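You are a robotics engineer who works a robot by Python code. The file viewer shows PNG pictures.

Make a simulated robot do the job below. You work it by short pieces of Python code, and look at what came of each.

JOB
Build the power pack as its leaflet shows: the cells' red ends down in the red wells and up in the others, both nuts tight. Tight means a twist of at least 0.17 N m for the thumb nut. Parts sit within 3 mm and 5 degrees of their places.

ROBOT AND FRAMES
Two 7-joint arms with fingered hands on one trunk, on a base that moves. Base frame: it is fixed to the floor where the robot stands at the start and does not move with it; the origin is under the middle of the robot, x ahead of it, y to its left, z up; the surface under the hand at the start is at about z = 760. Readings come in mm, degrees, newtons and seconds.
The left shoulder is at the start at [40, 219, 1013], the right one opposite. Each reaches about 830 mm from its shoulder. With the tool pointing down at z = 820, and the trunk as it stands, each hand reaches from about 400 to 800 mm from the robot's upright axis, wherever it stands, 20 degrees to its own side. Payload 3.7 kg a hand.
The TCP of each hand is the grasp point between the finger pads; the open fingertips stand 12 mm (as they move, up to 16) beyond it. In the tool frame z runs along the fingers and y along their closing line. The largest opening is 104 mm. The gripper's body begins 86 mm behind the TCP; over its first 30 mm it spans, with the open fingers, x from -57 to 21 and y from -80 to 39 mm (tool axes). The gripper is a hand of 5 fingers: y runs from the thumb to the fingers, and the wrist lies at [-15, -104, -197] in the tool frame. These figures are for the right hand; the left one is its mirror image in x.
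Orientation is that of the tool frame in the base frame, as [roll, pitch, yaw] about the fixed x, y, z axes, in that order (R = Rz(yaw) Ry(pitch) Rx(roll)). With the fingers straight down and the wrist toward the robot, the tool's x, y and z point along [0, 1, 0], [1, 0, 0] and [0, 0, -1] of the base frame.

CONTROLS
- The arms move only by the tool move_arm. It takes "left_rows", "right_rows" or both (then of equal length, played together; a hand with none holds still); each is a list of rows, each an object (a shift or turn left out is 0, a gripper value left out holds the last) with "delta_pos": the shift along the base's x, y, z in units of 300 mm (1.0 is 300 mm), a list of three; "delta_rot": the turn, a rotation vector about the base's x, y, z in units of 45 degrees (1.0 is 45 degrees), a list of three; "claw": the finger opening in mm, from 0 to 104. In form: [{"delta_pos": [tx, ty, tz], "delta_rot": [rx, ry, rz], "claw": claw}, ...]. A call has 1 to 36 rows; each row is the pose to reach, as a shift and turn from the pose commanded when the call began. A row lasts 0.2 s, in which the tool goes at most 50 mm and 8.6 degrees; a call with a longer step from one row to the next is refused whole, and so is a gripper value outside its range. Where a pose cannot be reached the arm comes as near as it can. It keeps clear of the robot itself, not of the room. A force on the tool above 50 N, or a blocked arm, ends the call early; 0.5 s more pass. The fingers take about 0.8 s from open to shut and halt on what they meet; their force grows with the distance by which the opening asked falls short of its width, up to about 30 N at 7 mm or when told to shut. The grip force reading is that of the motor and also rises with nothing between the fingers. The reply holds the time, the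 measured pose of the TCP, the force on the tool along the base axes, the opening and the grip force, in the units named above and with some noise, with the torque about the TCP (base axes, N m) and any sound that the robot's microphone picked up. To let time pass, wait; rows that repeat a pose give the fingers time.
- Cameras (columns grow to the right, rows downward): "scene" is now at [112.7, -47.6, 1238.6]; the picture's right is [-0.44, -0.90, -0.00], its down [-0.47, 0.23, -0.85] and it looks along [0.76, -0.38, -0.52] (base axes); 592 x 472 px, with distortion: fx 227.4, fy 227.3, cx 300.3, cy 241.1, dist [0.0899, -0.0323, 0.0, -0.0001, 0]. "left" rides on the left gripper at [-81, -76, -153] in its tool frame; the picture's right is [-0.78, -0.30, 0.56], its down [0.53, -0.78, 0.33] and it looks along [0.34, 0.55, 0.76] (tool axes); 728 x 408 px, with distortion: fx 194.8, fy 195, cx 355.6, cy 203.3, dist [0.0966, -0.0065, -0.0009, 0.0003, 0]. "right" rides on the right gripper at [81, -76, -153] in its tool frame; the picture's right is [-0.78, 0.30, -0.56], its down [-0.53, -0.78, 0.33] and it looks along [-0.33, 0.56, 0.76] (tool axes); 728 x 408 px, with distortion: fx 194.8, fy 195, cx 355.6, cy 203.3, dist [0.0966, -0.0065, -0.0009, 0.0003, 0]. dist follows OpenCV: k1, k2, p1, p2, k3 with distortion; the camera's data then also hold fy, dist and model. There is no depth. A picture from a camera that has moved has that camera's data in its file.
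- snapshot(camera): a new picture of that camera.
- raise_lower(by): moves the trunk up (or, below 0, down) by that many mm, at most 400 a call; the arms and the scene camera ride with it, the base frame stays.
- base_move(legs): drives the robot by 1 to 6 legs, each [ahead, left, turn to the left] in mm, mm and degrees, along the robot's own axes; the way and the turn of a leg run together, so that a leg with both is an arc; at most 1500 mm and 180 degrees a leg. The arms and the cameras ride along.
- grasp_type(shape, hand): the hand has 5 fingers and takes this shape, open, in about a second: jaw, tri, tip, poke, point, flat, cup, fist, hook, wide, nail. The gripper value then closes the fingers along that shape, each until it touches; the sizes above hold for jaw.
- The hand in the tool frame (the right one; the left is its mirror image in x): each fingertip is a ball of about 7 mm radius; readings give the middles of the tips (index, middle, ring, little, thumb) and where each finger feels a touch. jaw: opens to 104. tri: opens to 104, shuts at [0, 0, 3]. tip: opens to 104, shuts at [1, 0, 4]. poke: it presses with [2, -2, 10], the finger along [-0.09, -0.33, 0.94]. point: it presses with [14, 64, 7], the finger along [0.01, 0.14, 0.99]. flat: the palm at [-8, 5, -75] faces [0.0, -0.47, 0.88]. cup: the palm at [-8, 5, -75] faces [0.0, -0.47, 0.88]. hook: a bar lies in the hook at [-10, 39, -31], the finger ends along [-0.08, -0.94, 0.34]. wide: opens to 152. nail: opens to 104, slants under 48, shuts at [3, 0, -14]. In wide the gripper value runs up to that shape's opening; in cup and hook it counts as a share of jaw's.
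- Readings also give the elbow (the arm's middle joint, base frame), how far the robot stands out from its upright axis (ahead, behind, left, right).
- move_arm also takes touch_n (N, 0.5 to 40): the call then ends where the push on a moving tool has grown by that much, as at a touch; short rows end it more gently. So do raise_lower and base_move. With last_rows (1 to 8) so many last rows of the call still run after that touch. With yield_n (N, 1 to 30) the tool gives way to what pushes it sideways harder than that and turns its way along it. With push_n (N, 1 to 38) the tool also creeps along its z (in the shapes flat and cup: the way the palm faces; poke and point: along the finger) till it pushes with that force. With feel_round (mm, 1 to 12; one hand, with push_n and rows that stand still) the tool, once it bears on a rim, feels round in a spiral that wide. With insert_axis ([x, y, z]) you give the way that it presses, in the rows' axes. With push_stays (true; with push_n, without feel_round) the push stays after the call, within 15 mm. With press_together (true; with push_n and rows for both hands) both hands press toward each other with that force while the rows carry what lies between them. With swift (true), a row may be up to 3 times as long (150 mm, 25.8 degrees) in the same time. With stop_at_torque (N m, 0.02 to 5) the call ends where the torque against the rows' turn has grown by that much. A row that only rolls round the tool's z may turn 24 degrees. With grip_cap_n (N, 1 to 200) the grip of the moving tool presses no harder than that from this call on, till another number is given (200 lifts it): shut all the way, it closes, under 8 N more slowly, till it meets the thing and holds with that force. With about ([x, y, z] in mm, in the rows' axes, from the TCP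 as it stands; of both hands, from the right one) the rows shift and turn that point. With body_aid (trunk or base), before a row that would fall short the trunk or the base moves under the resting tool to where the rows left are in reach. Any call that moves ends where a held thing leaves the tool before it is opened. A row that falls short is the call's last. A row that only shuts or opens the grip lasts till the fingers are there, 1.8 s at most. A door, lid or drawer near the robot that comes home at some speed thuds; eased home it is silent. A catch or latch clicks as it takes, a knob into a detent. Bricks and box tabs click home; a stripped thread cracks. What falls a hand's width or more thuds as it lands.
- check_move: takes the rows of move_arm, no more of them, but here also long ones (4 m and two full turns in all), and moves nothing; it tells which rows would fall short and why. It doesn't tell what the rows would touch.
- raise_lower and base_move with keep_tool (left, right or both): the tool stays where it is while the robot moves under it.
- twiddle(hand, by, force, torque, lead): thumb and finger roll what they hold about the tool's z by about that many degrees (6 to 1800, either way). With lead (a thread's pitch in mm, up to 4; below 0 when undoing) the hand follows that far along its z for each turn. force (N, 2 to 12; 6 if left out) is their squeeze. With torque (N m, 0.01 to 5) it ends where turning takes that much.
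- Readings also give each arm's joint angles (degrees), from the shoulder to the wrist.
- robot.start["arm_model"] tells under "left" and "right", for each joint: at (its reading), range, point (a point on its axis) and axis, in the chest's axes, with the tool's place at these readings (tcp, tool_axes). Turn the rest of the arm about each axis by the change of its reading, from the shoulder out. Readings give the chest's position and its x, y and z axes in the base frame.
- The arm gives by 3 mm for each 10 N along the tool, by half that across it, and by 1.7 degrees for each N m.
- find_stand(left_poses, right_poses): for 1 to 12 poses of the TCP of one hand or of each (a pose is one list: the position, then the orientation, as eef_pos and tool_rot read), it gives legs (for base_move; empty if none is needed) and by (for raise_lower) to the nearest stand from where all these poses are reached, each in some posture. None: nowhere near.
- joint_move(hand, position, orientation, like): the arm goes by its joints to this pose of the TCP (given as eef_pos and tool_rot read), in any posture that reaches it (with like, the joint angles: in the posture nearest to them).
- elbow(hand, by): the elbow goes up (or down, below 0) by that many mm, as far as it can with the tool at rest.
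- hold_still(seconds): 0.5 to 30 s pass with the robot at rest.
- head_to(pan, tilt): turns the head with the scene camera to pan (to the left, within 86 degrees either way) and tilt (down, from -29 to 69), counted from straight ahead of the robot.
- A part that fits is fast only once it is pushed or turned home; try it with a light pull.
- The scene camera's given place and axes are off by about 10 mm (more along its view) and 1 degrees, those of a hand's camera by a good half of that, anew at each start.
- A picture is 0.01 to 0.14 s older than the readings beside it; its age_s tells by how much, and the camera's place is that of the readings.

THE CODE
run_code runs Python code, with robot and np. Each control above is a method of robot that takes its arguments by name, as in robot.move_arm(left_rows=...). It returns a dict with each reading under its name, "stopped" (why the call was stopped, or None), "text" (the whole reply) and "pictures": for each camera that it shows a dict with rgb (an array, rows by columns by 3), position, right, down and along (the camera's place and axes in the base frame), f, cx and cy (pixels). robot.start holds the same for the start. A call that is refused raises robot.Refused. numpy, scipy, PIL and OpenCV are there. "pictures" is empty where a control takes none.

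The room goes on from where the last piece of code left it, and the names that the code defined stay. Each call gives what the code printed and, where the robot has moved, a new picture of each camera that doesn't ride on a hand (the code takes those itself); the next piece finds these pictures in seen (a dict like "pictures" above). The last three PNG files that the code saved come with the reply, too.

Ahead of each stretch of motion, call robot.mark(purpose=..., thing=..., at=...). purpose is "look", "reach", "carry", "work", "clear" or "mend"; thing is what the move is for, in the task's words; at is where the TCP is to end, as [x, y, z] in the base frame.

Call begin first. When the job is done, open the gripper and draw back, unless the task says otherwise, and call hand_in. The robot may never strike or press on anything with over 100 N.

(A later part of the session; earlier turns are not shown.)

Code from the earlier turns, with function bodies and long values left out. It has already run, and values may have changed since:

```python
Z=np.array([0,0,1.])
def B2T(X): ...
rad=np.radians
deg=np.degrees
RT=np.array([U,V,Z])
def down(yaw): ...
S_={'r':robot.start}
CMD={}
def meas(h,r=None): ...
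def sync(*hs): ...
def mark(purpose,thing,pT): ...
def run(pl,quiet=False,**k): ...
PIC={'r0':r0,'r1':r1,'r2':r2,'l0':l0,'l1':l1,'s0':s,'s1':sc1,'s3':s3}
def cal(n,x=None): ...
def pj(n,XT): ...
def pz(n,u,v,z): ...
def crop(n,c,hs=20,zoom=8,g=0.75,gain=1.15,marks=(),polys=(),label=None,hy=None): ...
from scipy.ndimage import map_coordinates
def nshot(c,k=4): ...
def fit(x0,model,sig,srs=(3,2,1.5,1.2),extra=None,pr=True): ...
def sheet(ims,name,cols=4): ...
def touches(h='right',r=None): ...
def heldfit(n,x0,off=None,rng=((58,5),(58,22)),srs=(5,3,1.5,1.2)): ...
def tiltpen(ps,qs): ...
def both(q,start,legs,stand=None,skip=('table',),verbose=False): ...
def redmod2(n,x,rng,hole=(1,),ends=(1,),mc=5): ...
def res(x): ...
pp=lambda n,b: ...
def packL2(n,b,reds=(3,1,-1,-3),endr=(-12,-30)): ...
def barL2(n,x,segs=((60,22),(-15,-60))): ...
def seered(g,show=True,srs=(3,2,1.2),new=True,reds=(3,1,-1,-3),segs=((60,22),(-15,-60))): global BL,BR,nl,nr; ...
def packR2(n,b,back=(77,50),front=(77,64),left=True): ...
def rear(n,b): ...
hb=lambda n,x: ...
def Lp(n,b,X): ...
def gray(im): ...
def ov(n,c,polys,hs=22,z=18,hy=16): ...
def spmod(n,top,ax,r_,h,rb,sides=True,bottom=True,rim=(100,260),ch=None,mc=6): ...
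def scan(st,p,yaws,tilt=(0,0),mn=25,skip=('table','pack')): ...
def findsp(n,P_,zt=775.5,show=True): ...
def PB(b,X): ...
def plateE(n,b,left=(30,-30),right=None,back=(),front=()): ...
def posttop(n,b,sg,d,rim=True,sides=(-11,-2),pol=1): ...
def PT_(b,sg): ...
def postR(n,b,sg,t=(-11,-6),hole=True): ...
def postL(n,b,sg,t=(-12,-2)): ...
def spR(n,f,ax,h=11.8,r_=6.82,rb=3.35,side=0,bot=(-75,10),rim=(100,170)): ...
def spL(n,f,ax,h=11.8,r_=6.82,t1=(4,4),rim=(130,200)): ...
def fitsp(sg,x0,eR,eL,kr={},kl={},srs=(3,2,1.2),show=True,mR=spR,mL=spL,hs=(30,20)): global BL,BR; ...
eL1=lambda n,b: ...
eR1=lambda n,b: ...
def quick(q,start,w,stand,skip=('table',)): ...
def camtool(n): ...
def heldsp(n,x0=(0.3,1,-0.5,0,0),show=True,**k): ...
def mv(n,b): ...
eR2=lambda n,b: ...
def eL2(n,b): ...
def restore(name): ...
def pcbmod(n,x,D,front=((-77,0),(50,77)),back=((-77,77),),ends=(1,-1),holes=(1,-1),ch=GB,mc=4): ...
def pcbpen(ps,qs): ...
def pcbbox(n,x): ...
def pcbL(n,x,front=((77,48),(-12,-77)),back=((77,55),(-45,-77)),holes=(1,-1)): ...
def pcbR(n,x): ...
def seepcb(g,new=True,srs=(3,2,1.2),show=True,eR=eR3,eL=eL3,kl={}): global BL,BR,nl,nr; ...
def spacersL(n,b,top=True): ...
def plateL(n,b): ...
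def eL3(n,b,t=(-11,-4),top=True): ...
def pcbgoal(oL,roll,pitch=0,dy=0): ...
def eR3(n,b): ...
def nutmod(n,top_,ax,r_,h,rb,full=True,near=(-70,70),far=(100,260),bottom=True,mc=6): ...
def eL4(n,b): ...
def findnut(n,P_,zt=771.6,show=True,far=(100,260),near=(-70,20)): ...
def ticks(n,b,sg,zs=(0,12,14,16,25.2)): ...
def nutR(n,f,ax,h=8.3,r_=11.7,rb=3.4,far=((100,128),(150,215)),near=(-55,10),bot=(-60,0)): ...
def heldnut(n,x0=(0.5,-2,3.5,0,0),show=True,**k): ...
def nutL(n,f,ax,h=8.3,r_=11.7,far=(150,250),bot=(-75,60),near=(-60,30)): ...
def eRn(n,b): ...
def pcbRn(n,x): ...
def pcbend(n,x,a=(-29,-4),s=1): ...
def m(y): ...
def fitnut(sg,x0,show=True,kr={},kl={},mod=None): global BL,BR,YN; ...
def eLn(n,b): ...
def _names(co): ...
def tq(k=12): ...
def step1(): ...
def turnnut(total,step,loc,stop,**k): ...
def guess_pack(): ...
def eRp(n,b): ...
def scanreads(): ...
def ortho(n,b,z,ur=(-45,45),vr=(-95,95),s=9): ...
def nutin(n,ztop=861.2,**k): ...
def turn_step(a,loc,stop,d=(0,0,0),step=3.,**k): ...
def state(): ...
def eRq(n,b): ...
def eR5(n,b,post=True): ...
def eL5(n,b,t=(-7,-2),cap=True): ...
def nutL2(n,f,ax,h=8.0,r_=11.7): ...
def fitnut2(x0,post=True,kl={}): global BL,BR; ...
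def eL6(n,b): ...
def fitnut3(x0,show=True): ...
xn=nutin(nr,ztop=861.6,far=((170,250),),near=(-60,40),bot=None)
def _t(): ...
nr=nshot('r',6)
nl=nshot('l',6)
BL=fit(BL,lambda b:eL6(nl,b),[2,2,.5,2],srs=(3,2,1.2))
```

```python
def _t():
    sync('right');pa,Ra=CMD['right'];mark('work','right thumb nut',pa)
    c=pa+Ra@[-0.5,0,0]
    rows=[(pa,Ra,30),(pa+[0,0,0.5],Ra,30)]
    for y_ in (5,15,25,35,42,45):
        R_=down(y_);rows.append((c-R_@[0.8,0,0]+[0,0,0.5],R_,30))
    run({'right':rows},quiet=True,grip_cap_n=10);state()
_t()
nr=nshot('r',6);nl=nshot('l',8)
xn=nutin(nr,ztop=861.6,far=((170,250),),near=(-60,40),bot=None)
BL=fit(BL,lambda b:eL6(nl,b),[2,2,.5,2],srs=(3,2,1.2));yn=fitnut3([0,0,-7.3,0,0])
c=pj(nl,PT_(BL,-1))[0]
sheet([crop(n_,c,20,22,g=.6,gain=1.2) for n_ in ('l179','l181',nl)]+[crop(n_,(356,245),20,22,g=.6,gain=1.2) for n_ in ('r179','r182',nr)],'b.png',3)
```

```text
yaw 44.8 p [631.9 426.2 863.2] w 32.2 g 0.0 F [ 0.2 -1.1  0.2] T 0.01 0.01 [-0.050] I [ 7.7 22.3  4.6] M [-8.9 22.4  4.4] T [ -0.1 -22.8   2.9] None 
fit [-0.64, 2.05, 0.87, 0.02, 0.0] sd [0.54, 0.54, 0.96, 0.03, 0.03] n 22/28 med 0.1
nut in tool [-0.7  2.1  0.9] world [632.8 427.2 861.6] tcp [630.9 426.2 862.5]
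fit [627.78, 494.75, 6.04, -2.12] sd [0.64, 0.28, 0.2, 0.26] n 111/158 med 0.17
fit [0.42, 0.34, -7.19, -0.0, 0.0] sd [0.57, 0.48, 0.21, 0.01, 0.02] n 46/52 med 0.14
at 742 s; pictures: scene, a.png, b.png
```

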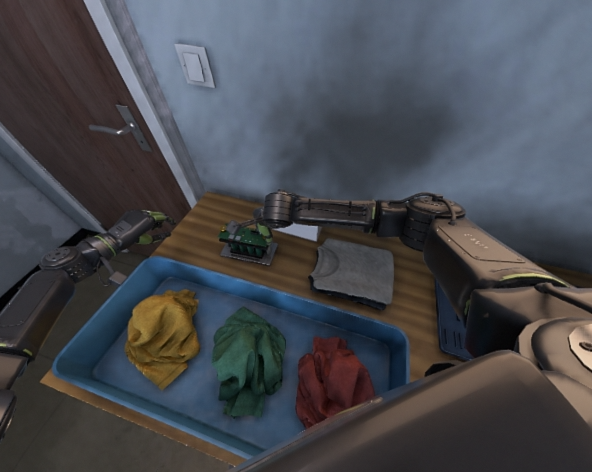

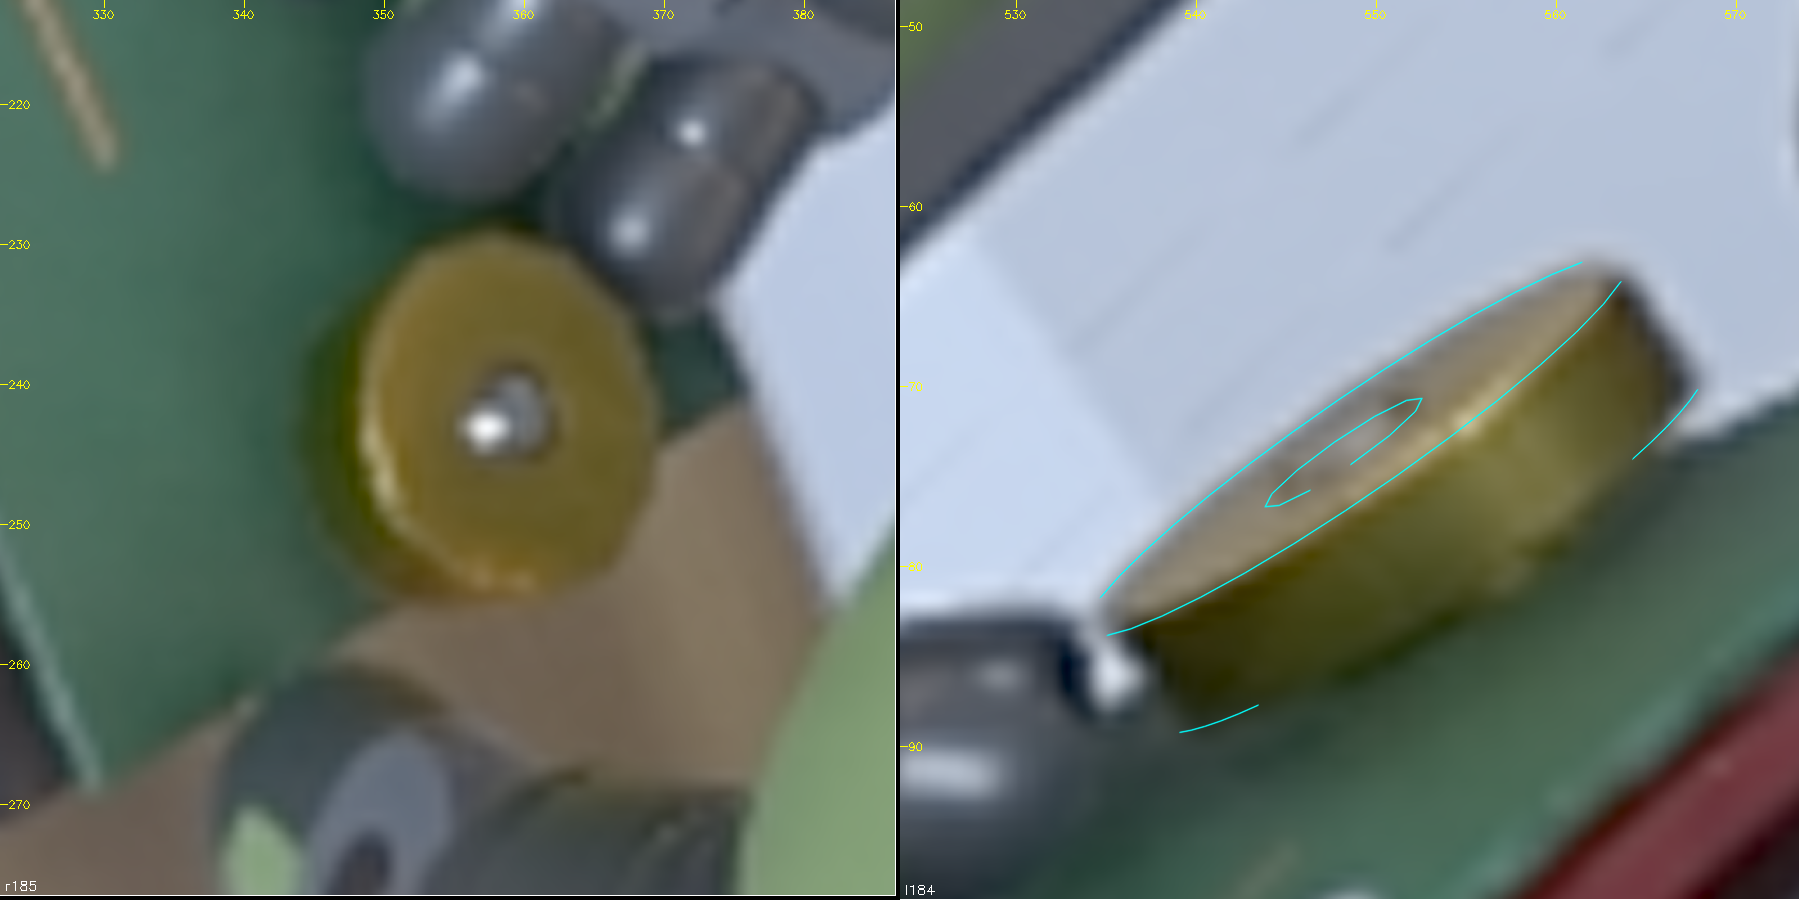

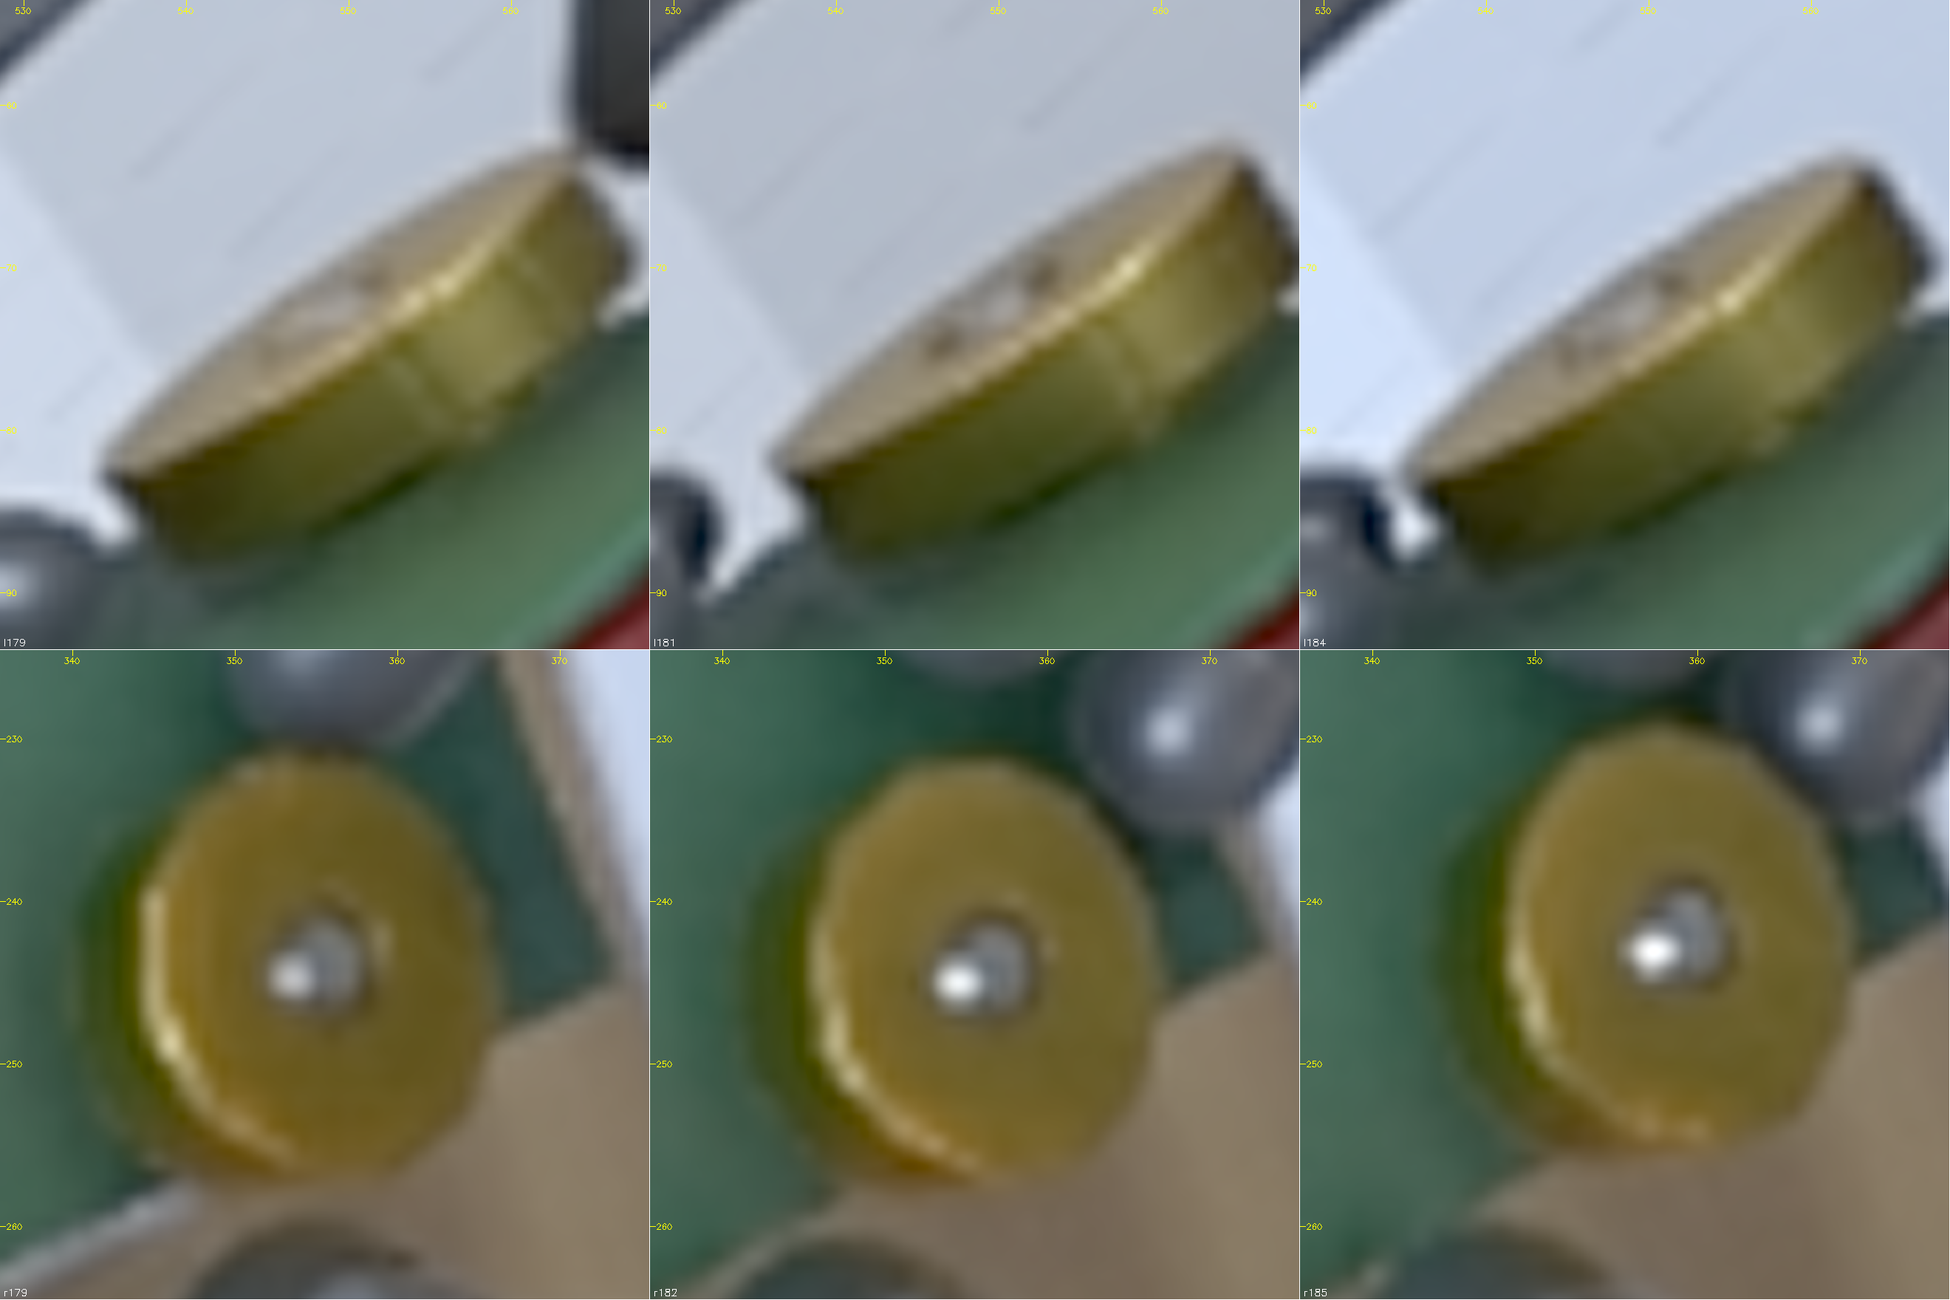

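```python
def _t():
    pa,Ra=CMD['right'];g=pa+Ra@[-2.0,1.7,-0.3]
    run({'right':[(g,Ra,None),(g,Ra,26),(g,Ra,0),(g,Ra,0),(g,Ra,0)]},quiet=True,grip_cap_n=10);F,T=state()
    if np.linalg.norm(F[:2])<5.5: r=turn_step(12,(0.5,1.6,0),0.2,step=3)
_t()
nr=nshot('r',6);nl=nshot('l',6)
xn=nutin(nr,ztop=861.6,far=((170,250),),near=(-60,40),bot=None)
sheet([crop(nr,(355,245),32,14,g=.6,gain=1.1),crop(nl,pj(nl,PT_(BL,-1))[0],25,18,g=.6,gain=1.1)],'a.png',2)
```

```text
yaw 44.6 p [634.5 425.5 862.8] w 18.1 g 7.3 F [-0.3  2.3 -0.6] T 0.02 0.01 [-0.030] I [ 8.5 14.   3.5] M [-8.3 13.3  3.9] T [  0.4 -17.3   2.1] [[6.5, 9.7, 2.6], [-7.5, 9.1, 3.8], None, None, [1.1, -11.3, 1.6]] 
yaw 32.9 p [633.  426.8 862.9] w 15.3 g 10.3 F [ 1.4  1.5 -0.2] T -0.01 -0.04 [-0.050] I [ 8.8 13.4  4. ] M [-8.6 13.7  3.3] T [ -1.3 -16.9   2.7] [[6.8, 8.5, 3.4], [-6.1, 10.1, 4.0], None, None, [-1.7, -11.4, 2.7]] 
fit [0.57, -0.68, 1.68, 0.04, -0.02] sd [0.56, 0.54, 0.96, 0.04, 0.04] n 19/28 med 0.14
nut in tool [ 0.6 -0.7  1.6] world [631.6 426.4 861.6] tcp [632.6 426.3 863.2]
at 745 s; pictures: scene, a.png
```

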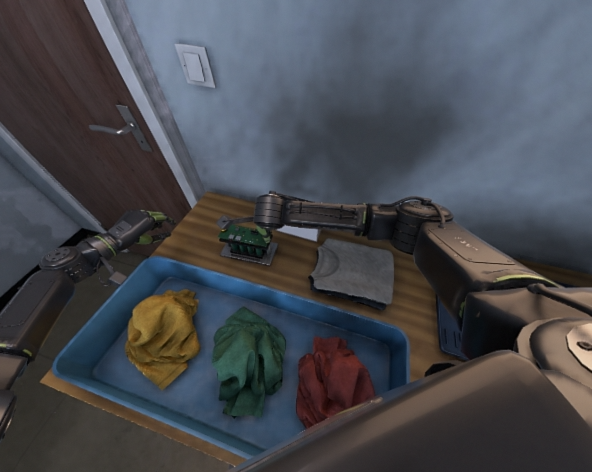

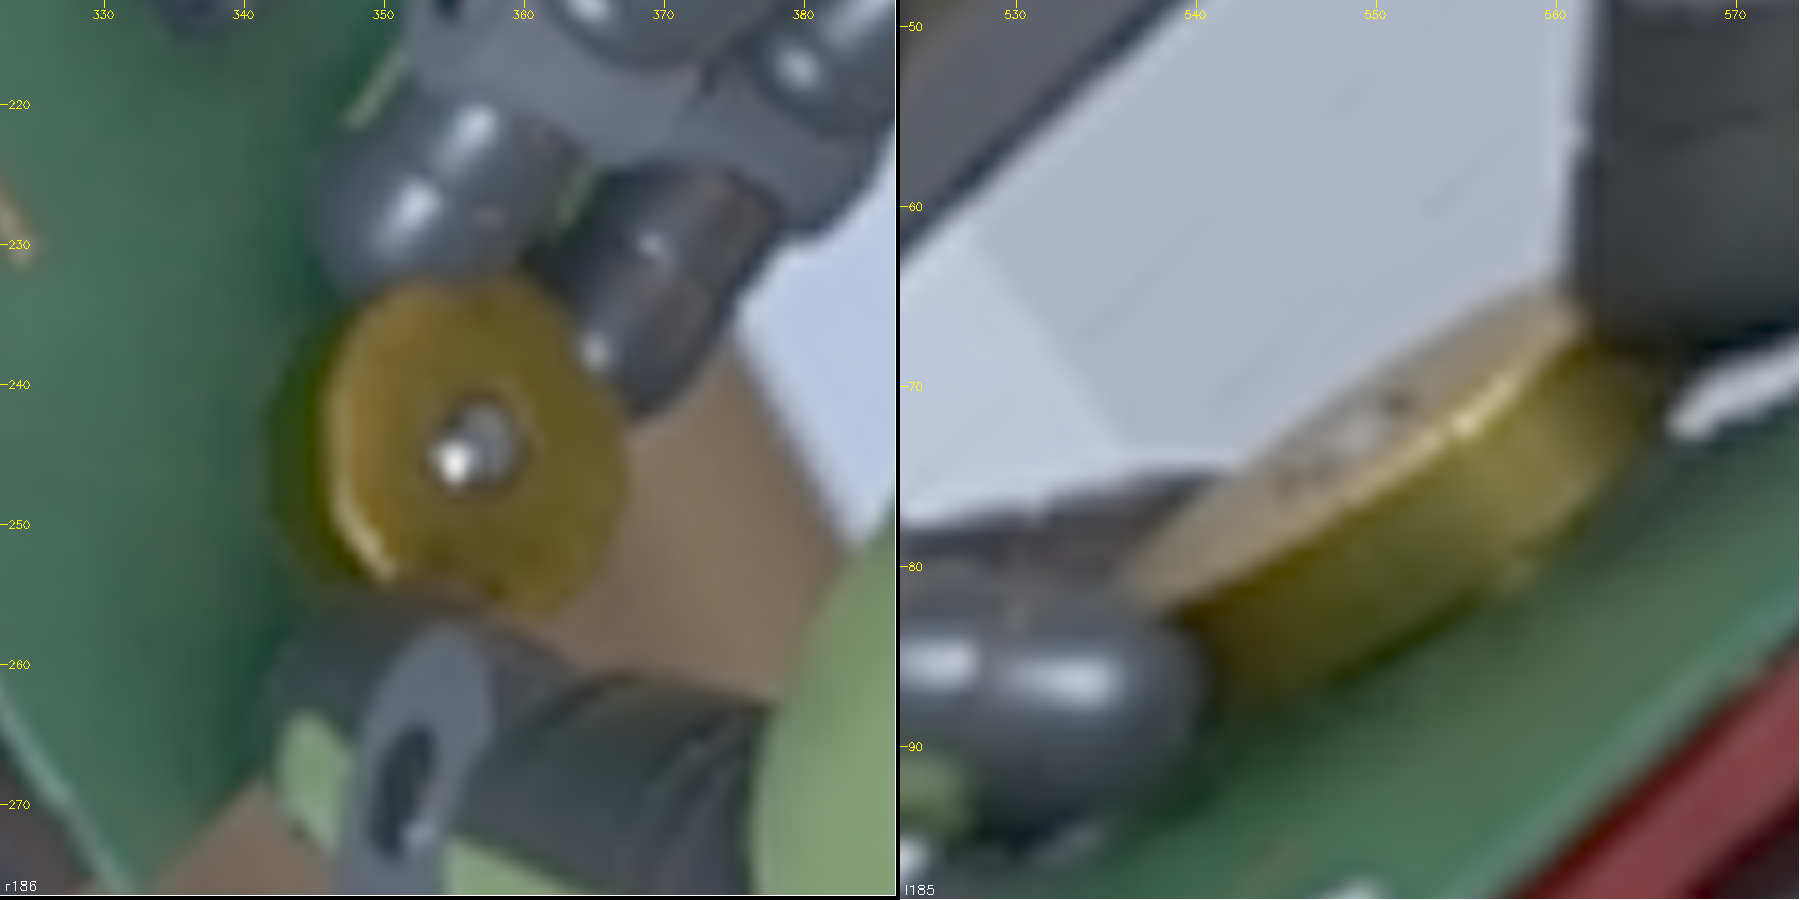

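```python
def tz_():
    r=S_['r'];R_=meas('right')[1];return -(R_.T@RT@np.array(r['right_ft_torque']))[2],R_.T@RT@np.array(r['right_force'])
def _t():
    for a,cap,d_ in ((10,10,(-1.5,-0.8,0)),(6,14,(-0.5,-0.3,0)),(6,18,(0,0,0))):
        Tz,F=tz_();r=turn_step(a,(0.5,0.5,0),max(0.08,0.25-Tz),d=d_,step=2.5,grip_cap_n=cap);Tz,F=tz_()
        if r['stopped'] or Tz>0.21 or abs(r['right_fingertips'][4][0])>4.5 or np.linalg.norm(F[:2])>6: break
_t()
nr=nshot('r',6);nl=nshot('l',6)
xn=nutin(nr,ztop=861.6,far=((170,250),),near=(-60,40),bot=None)
sheet([crop(nr,(355,245),32,14,g=.6,gain=1.1),crop(nl,pj(nl,PT_(BL,-1))[0],25,18,g=.6,gain=1.1)],'a.png',2)
```

```text
yaw 23.1 p [634.4 426.3 862.7] w 12.3 g 10.0 F [ 2.9  2.9 -0.3] T -0.01 -0.02 [-0.100] I [ 8.8 13.4  4. ] M [-8.4  9.6  4.2] T [  0.5 -12.9   3.7] [[5.9, 9.5, 4.0], [-4.9, 9.5, 8.0], None, None, [0.7, -9.7, 2.0]] 
yaw 17.1 p [631.8 427.2 862.3] w 12.0 g 14.2 F [ 4.   2.2 -1.2] T 0.00 -0.00 [-0.110] I [ 8.8 13.4  4. ] M [-8.8  9.9  3.1] T [ -0.8 -12.3   2.2] [[6.0, 9.6, 4.1], [-6.4, 9.6, 5.9], None, None, [-1.7, -10.8, 1.6]] 
yaw 11.5 p [632.2 426.8 861.9] w 11.6 g 17.9 F [ 3.1  1.  -1.2] T 0.02 0.06 [-0.160] I [ 8.6 12.1  4. ] M [-8.  10.   2.2] T [ -1.7 -11.5   1.9] [[6.1, 10.4, 4.2], [-6.0, 11.2, 5.9], None, None, [-1.5, -10.7, 1.1]] 
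fit [-0.28, -0.43, 0.23, 0.04, 0.03] sd [0.63, 0.61, 0.96, 0.06, 0.06] n 16/28 med 0.14
nut in tool [-0.2 -0.5  0.1] world [632.6 425.4 861.6] tcp [633.  425.7 861.7]
at 748 s; pictures: scene, a.png
```

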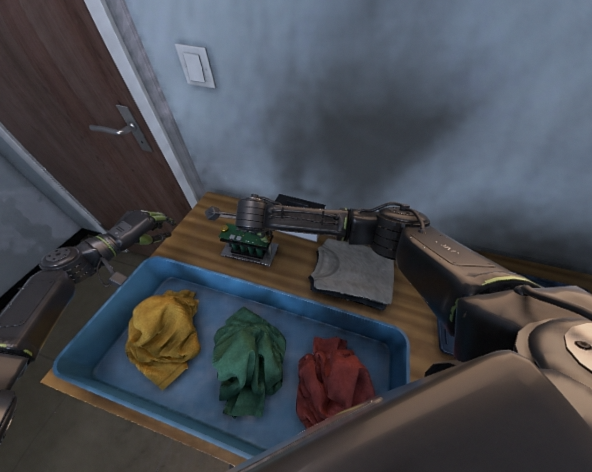

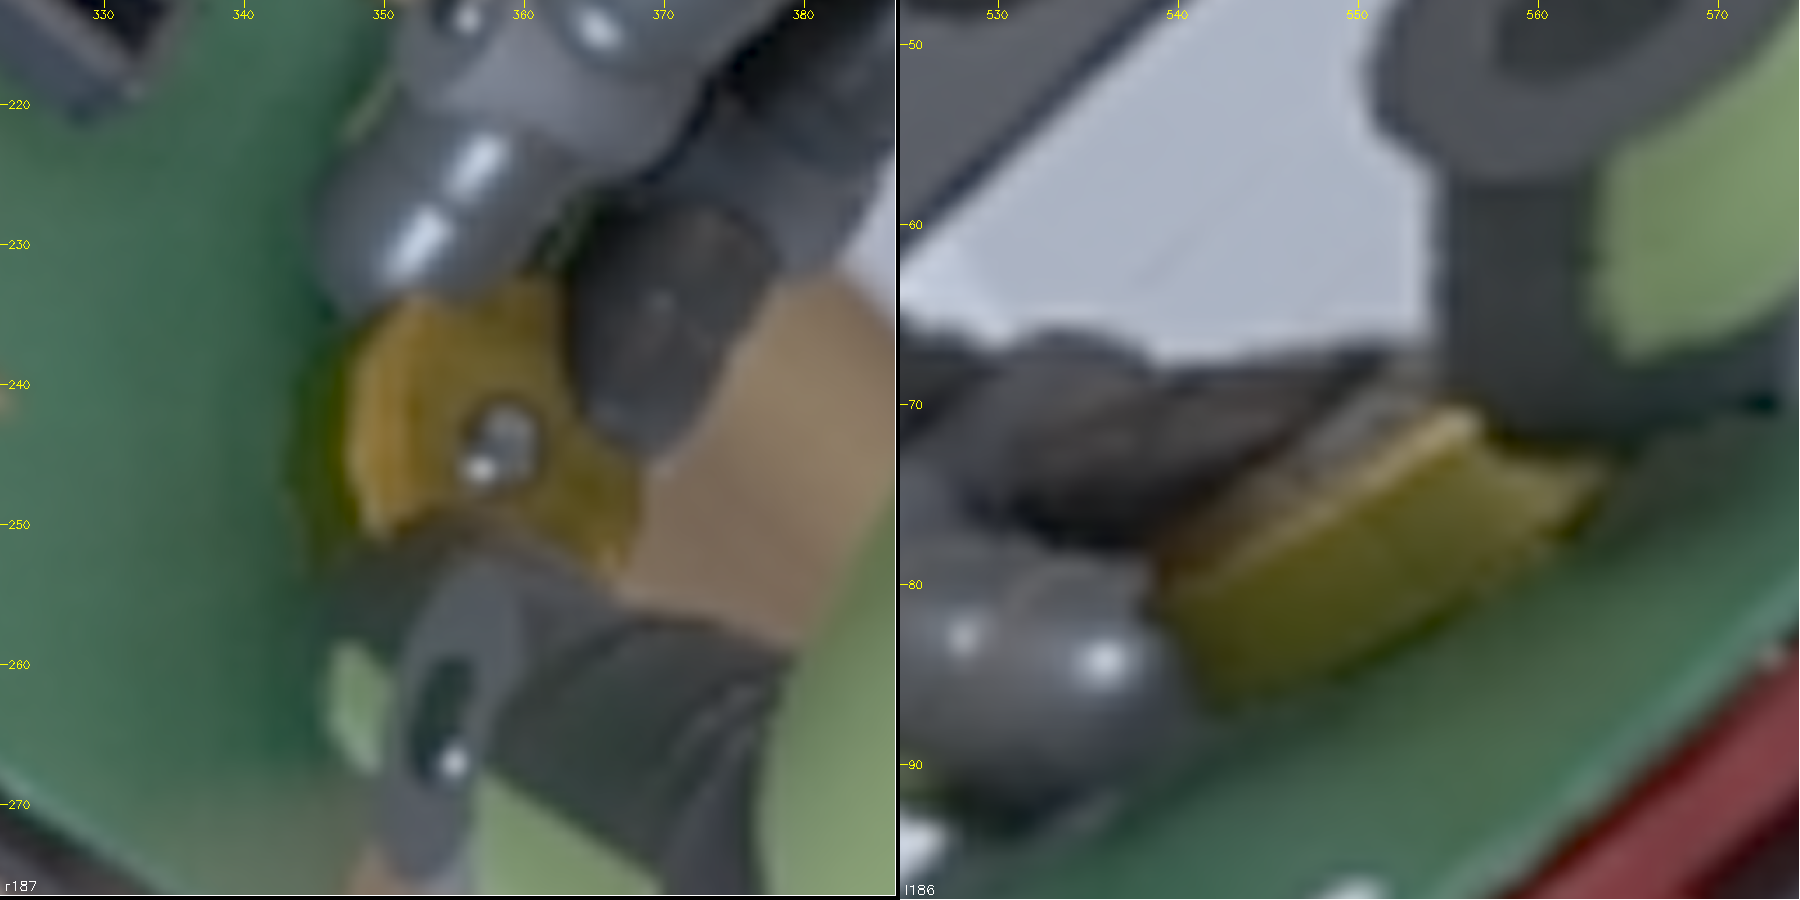

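```python
def _t():
    for a,cap,d_ in ((6,22,(0.9,0.2,0)),(5,25,(0.5,0,0)),(4,25,(0.3,0,0))):
        Tz,F=tz_();r=turn_step(a,(-0.5,0.5,0),max(0.08,0.28-Tz),d=d_,step=2,grip_cap_n=cap);Tz,F=tz_()
        if r['stopped'] or Tz>0.235 or abs(r['right_fingertips'][4][0])>4.5 or np.linalg.norm(F[:2])>6.5: break
_t()
nr=nshot('r',6);nl=nshot('l',6)
xn=nutin(nr,ztop=861.6,far=((170,250),),near=(-60,40),bot=None)
BL=fit(BL,lambda b:eL6(nl,b),[2,2,.5,2],srs=(3,2,1.2))
sheet([crop(nr,(355,245),32,14,g=.6,gain=1.1),crop(nl,pj(nl,PT_(BL,-1))[0],25,18,g=.6,gain=1.1)],'a.png',2)
```

```text
yaw 5.3 p [632.3 427.3 861.9] w 10.3 g 21.7 F [ 3.1 -0.6 -0.2] T 0.02 -0.02 [-0.220] I [ 9.2 10.4  2.9] M [-10.1   8.9   2.8] T [ -3.4 -12.2   1.7] [[6.8, 8.0, 2.6], [-8.5, 8.1, 3.5], None, None, [-2.5, -11.5, 0.5]] 
yaw -0.3 p [634.5 426.  862.8] w 7.8 g 22.8 F [ 1.   1.4 -0.1] T -0.06 0.02 [0.020] I [ 8.6 11.6  4.8] M [-4.8  9.5  3.8] T [ -4.4 -12.9   2.3] [[7.2, 7.5, 4.3], [-4.1, 9.0, 5.2], None, None, [-2.6, -11.6, 2.5]] 
yaw -4.3 p [634.1 422.8 870.4] w 2.3 g 25.5 F [ -9.7  -0.1 -15.8] T -0.29 0.23 [-0.071] I [9.6 9.4 3.4] M [-8.8 -1.8 -0.1] T [-3.6 -6.   1.2] [[8.9, 9.6, 10.2], None, None, None, [-3.4, -6.6, 7.1]] 
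fit [3.18, 1.32, 10.31, 0.03, 0.03] sd [0.66, 0.58, 0.97, 0.07, 0.07] n 13/28 med 0.12
nut in tool [ 3.2  1.3 10.2] world [636.3 426.2 861.6] tcp [634.7 423.  871.8]
fit [629.5, 494.18, 6.54, -1.29] sd [0.63, 0.28, 0.19, 0.25] n 120/158 med 0.14
at 751 s; pictures: scene, a.png
```

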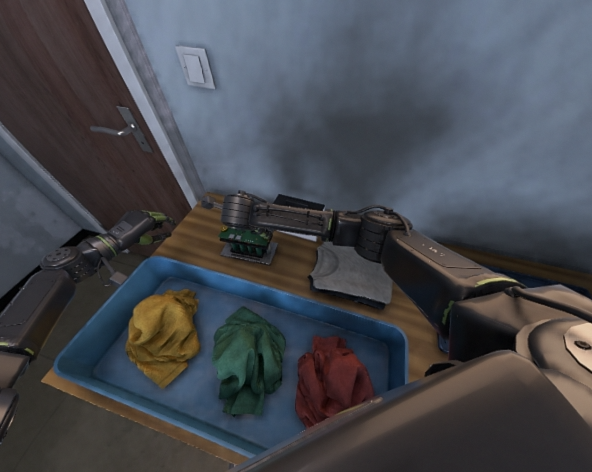

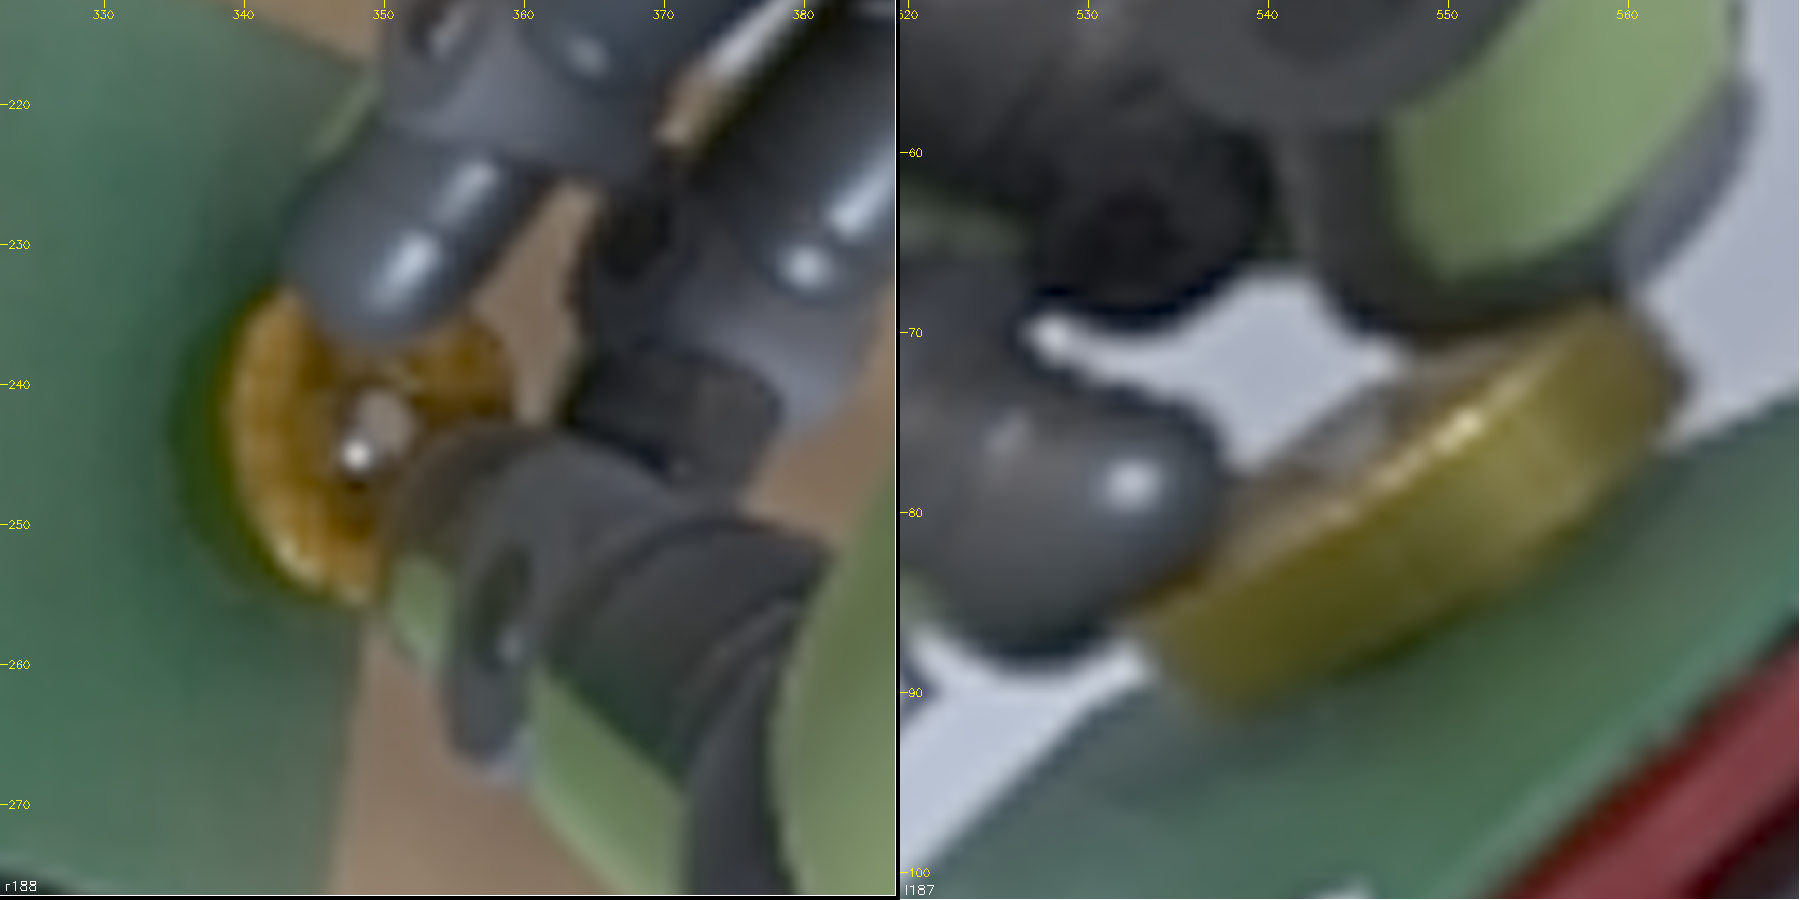

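```python
def _t():
    pa,Ra=CMD['right'];print(pa);mark('mend','right thumb nut',pa)
    c=np.array([pa[0]+1.5,pa[1],pa[2]])
    rows=[(pa+[0,0,13],Ra,8),(pa+[0,0,14],Ra,30)]
    for y_,z_ in ((5,14),(15,14),(25,13),(35,12),(42,11),(45,10)):
        rows.append((c+[0,0,z_],down(y_),30))
    run({'right':rows},quiet=True,grip_cap_n=10);state()
_t()
nr=nshot('r',6);nl=nshot('l',10)
xn=nutin(nr,ztop=861.6,far=((110,250),),near=(-60,40),bot=None)
BL=fit(BL,lambda b:eL6(nl,b),[2,2,.5,2],srs=(3,2,1.2));yn=fitnut3([0,0,-7.3,0,0],show=False)
sheet([crop(n_,pj(nl,PT_(BL,-1))[0]+[2,-1],22,20,g=.6,gain=1.2) for n_ in ('l184',nl)]+[crop(n_,(354,245),22,20,g=.6,gain=1.2) for n_ in ('r185',nr)],'b.png',2)
```

```text
[631.8 426.2 863. ]
yaw 44.5 p [635.7 424.9 871.8] w 28.4 g 0.1 F [-0.   0.3 -0. ] T 0.00 -0.01 [0.000] I [ 9.  21.9  5.3] M [-8.  21.5  3.4] T [ -0.1 -23.3   3.1] None 
fit [1.12, 0.91, 10.83, 0.02, -0.0] sd [0.51, 0.51, 0.96, 0.04, 0.03] n 24/28 med 0.16
nut in tool [ 1.2  0.8 10.6] world [633.8 426.2 861.6] tcp [634.1 424.7 872.2]
fit [630.42, 494.68, 6.5, -1.92] sd [0.63, 0.29, 0.19, 0.26] n 120/158 med 0.16
fit [-0.06, -0.27, -7.44, -0.0, -0.0] sd [0.57, 0.49, 0.22, 0.01, 0.02] n 44/52 med 0.23
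at 753 s; pictures: scene, b.png
```

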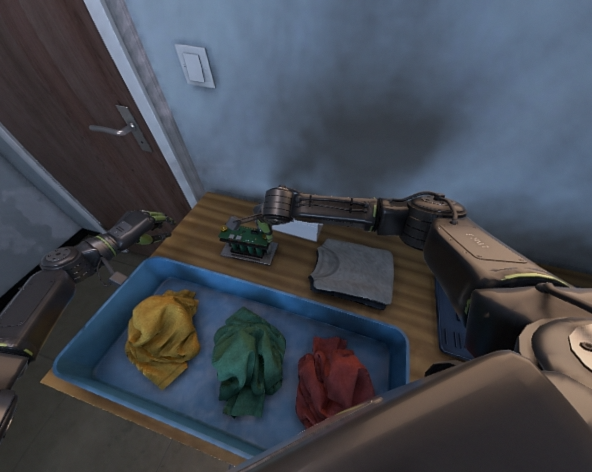

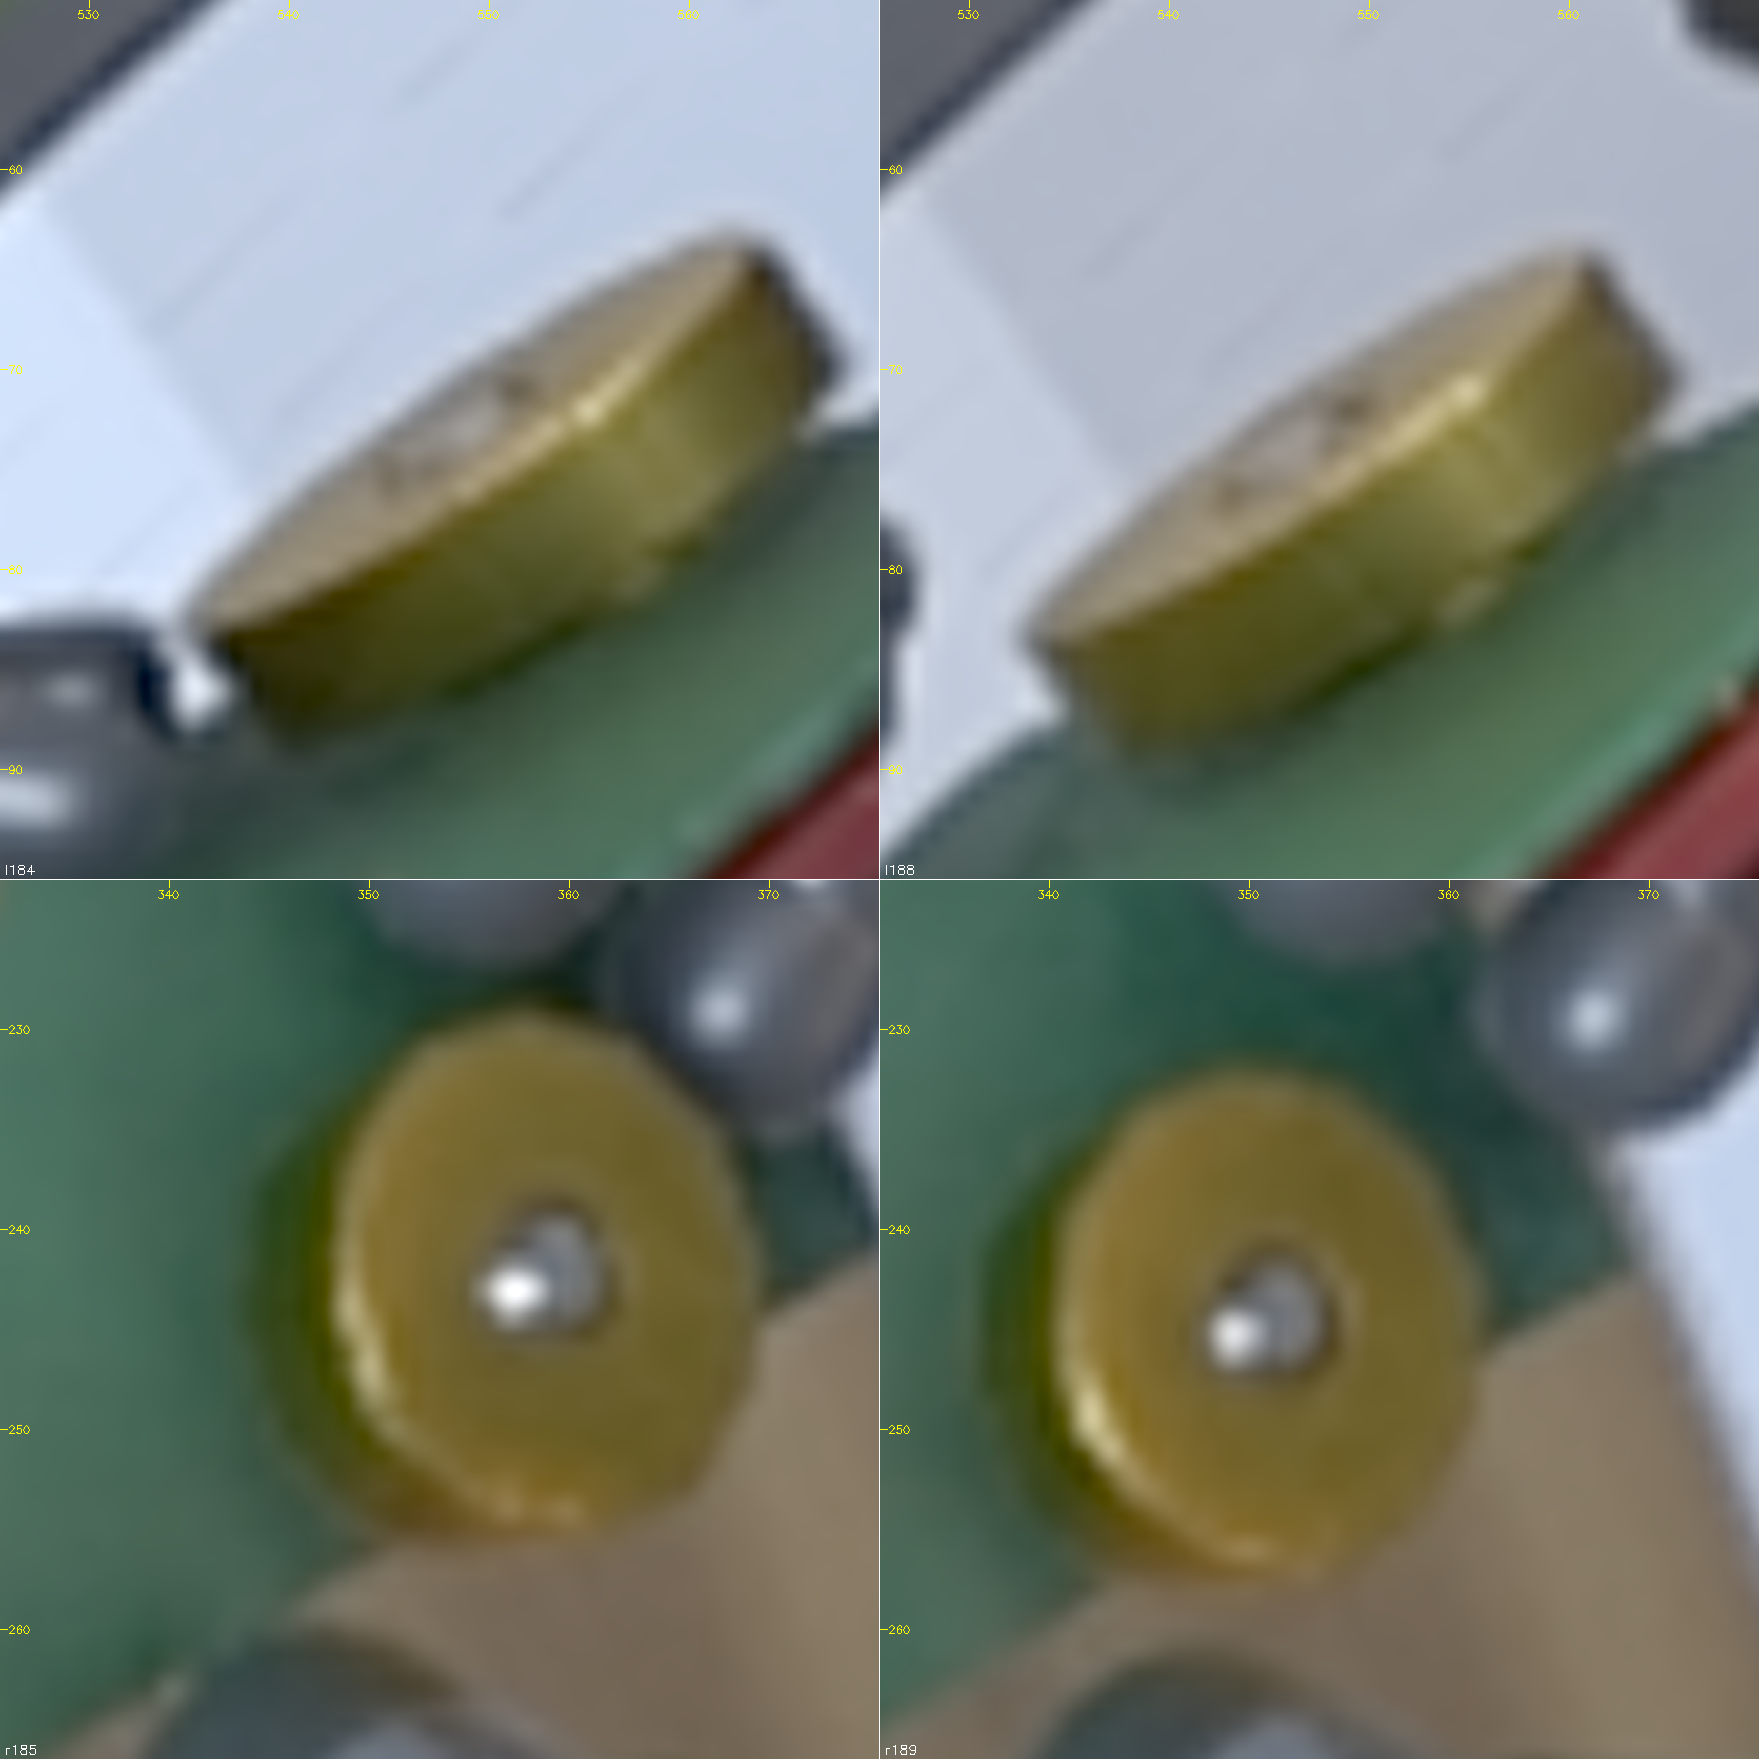

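```python
def facets(n,ztop=861.6,a=(85,275),pr=True):
    p_,R_=camtool(n);x_=heldnut_q(n,ztop);c=x_
    cam=B2T(cal(n)['position']);b0=deg(np.arctan2(*(cam-c)[[1,0]]));t=rad(b0+np.arange(a[0],a[1],2.));w=np.c_[np.cos(t),np.sin(t),0*t]
    rr=np.arange(9.5,14.01,0.1);X=c+w[:,None]*rr[None,:,None];uv=pj(n,X.reshape(-1,3)).reshape(len(t),len(rr),2)
    im=np.asarray(PIC[n]['rgb'],float);V=np.stack([map_coordinates(im[...,k],[uv[...,1],uv[...,0]],order=3) for k in range(3)],-1)
    a_=V[:,:6].mean(1);b_=V[:,-6:].mean(1);d_=a_-b_;al=((V-b_[:,None])*d_[:,None]).sum(2)/(d_**2).sum(1)[:,None]
    re=rr[0]+np.clip(al,0,1).sum(1)*0.1;A=np.c_[np.ones_like(t),np.cos(t),np.sin(t),np.cos(2*t),np.sin(2*t),np.cos(3*t),np.sin(3*t),np.cos(12*t),np.sin(12*t)]
    wt=np.ones_like(t)
    for _ in range(5): co=np.linalg.lstsq(A*wt[:,None],re*wt,rcond=None)[0];e=re-A@co;wt=1/np.sqrt(1+(e/0.15)**2)
    ang=deg(np.arctan2(co[-1],co[-2]))/12%30
    if pr: print(n,'corner at %.1f'%ang,'amp %.2f'%np.hypot(*co[-2:]),'rms %.2f'%np.median(abs(e)))
    return ang
def heldnut_q(n,ztop):
    p_,R_=camtool(n);m=lambda x:nutmod(n,[x[0],x[1],ztop],Z,11.7,8,3.4,bottom=False,far=(100,260),near=(-60,40))
    g=np.ravel(pz(n,*PX0.get(n,(356,244)),ztop));x=fit(g[:2],m,[5,5],srs=(6,4,2,1.2),pr=False);return np.array([x[0],x[1],ztop])
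PX0={'r181':(349,244),'r189':(351,244),'r185':(359,242),'r165':(351,247),'r171':(322,229),'r164':(336,251),'r161':(352,242)}
for n_ in ('r179','r180','r181','r182','r185','r189'): facets(n_)
for n_ in ('r161','r162','r164','r165','r166','r171'): facets(n_,861.2)
```

```text
r179 corner at 4.1 amp 0.10 rms 0.06
r180 corner at 3.9 amp 0.07 rms 0.06
r181 corner at 6.2 amp 0.09 rms 0.04
r182 corner at 5.4 amp 0.09 rms 0.06
r185 corner at 16.4 amp 0.15 rms 0.07
r189 corner at 20.4 amp 0.09 rms 0.05
r161 corner at 9.2 amp 0.06 rms 0.04
r162 corner at 10.9 amp 0.11 rms 0.05
r164 corner at 15.1 amp 0.07 rms 0.09
r165 corner at 16.6 amp 0.09 rms 0.04
r166 corner at 18.9 amp 0.10 rms 0.05
r171 corner at 27.4 amp 0.11 rms 0.04
at 753 s; pictures: none, as the robot has not moved
```

```python
def _t():
    pa,Ra=CMD['right'];nutp=pa+Ra@xn;Rg=down(68);g=nutp-Rg@[1.2,1.2,0.2];mark('work','right thumb nut',g)
    rows=[(g+[0,0,10],down(56),27),(g+[0,0,9],Rg,27),(g+[0,0,8],Rg,27)]
    run({'right':rows},quiet=True)
    run({'right':[(g+[0,0,4],Rg,None),(g+[0,0,1.5],Rg,None),(g,Rg,None)]},quiet=True,touch_n=2.5);state()
_t()
nr=nshot('r',6);nl=nshot('l',6)
xn=nutin(nr,ztop=861.6,far=((170,250),),near=(-60,40),bot=None)
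sheet([crop(nr,(355,240),32,14,g=.6,gain=1.1),crop(nl,pj(nl,PT_(BL,-1))[0],25,18,g=.6,gain=1.1)],'a.png',2)
```

```text
yaw 67.7 p [635.7 424.5 862.4] w 25.7 g 0.1 F [-0.6  0.7 -1. ] T -0.04 -0.01 [0.020] I [ 9.2 20.   4.2] M [-7.3 20.1  4.2] T [  0.3 -21.6   2.9] None 
fit [0.58, 0.91, 1.16, -0.01, -0.01] sd [0.53, 0.51, 0.95, 0.03, 0.03] n 25/28 med 0.14
nut in tool [0.6 0.9 1.1] world [633.9 426.1 861.6] tcp [634.1 425.  862.7]
at 755 s; pictures: scene, a.png
```

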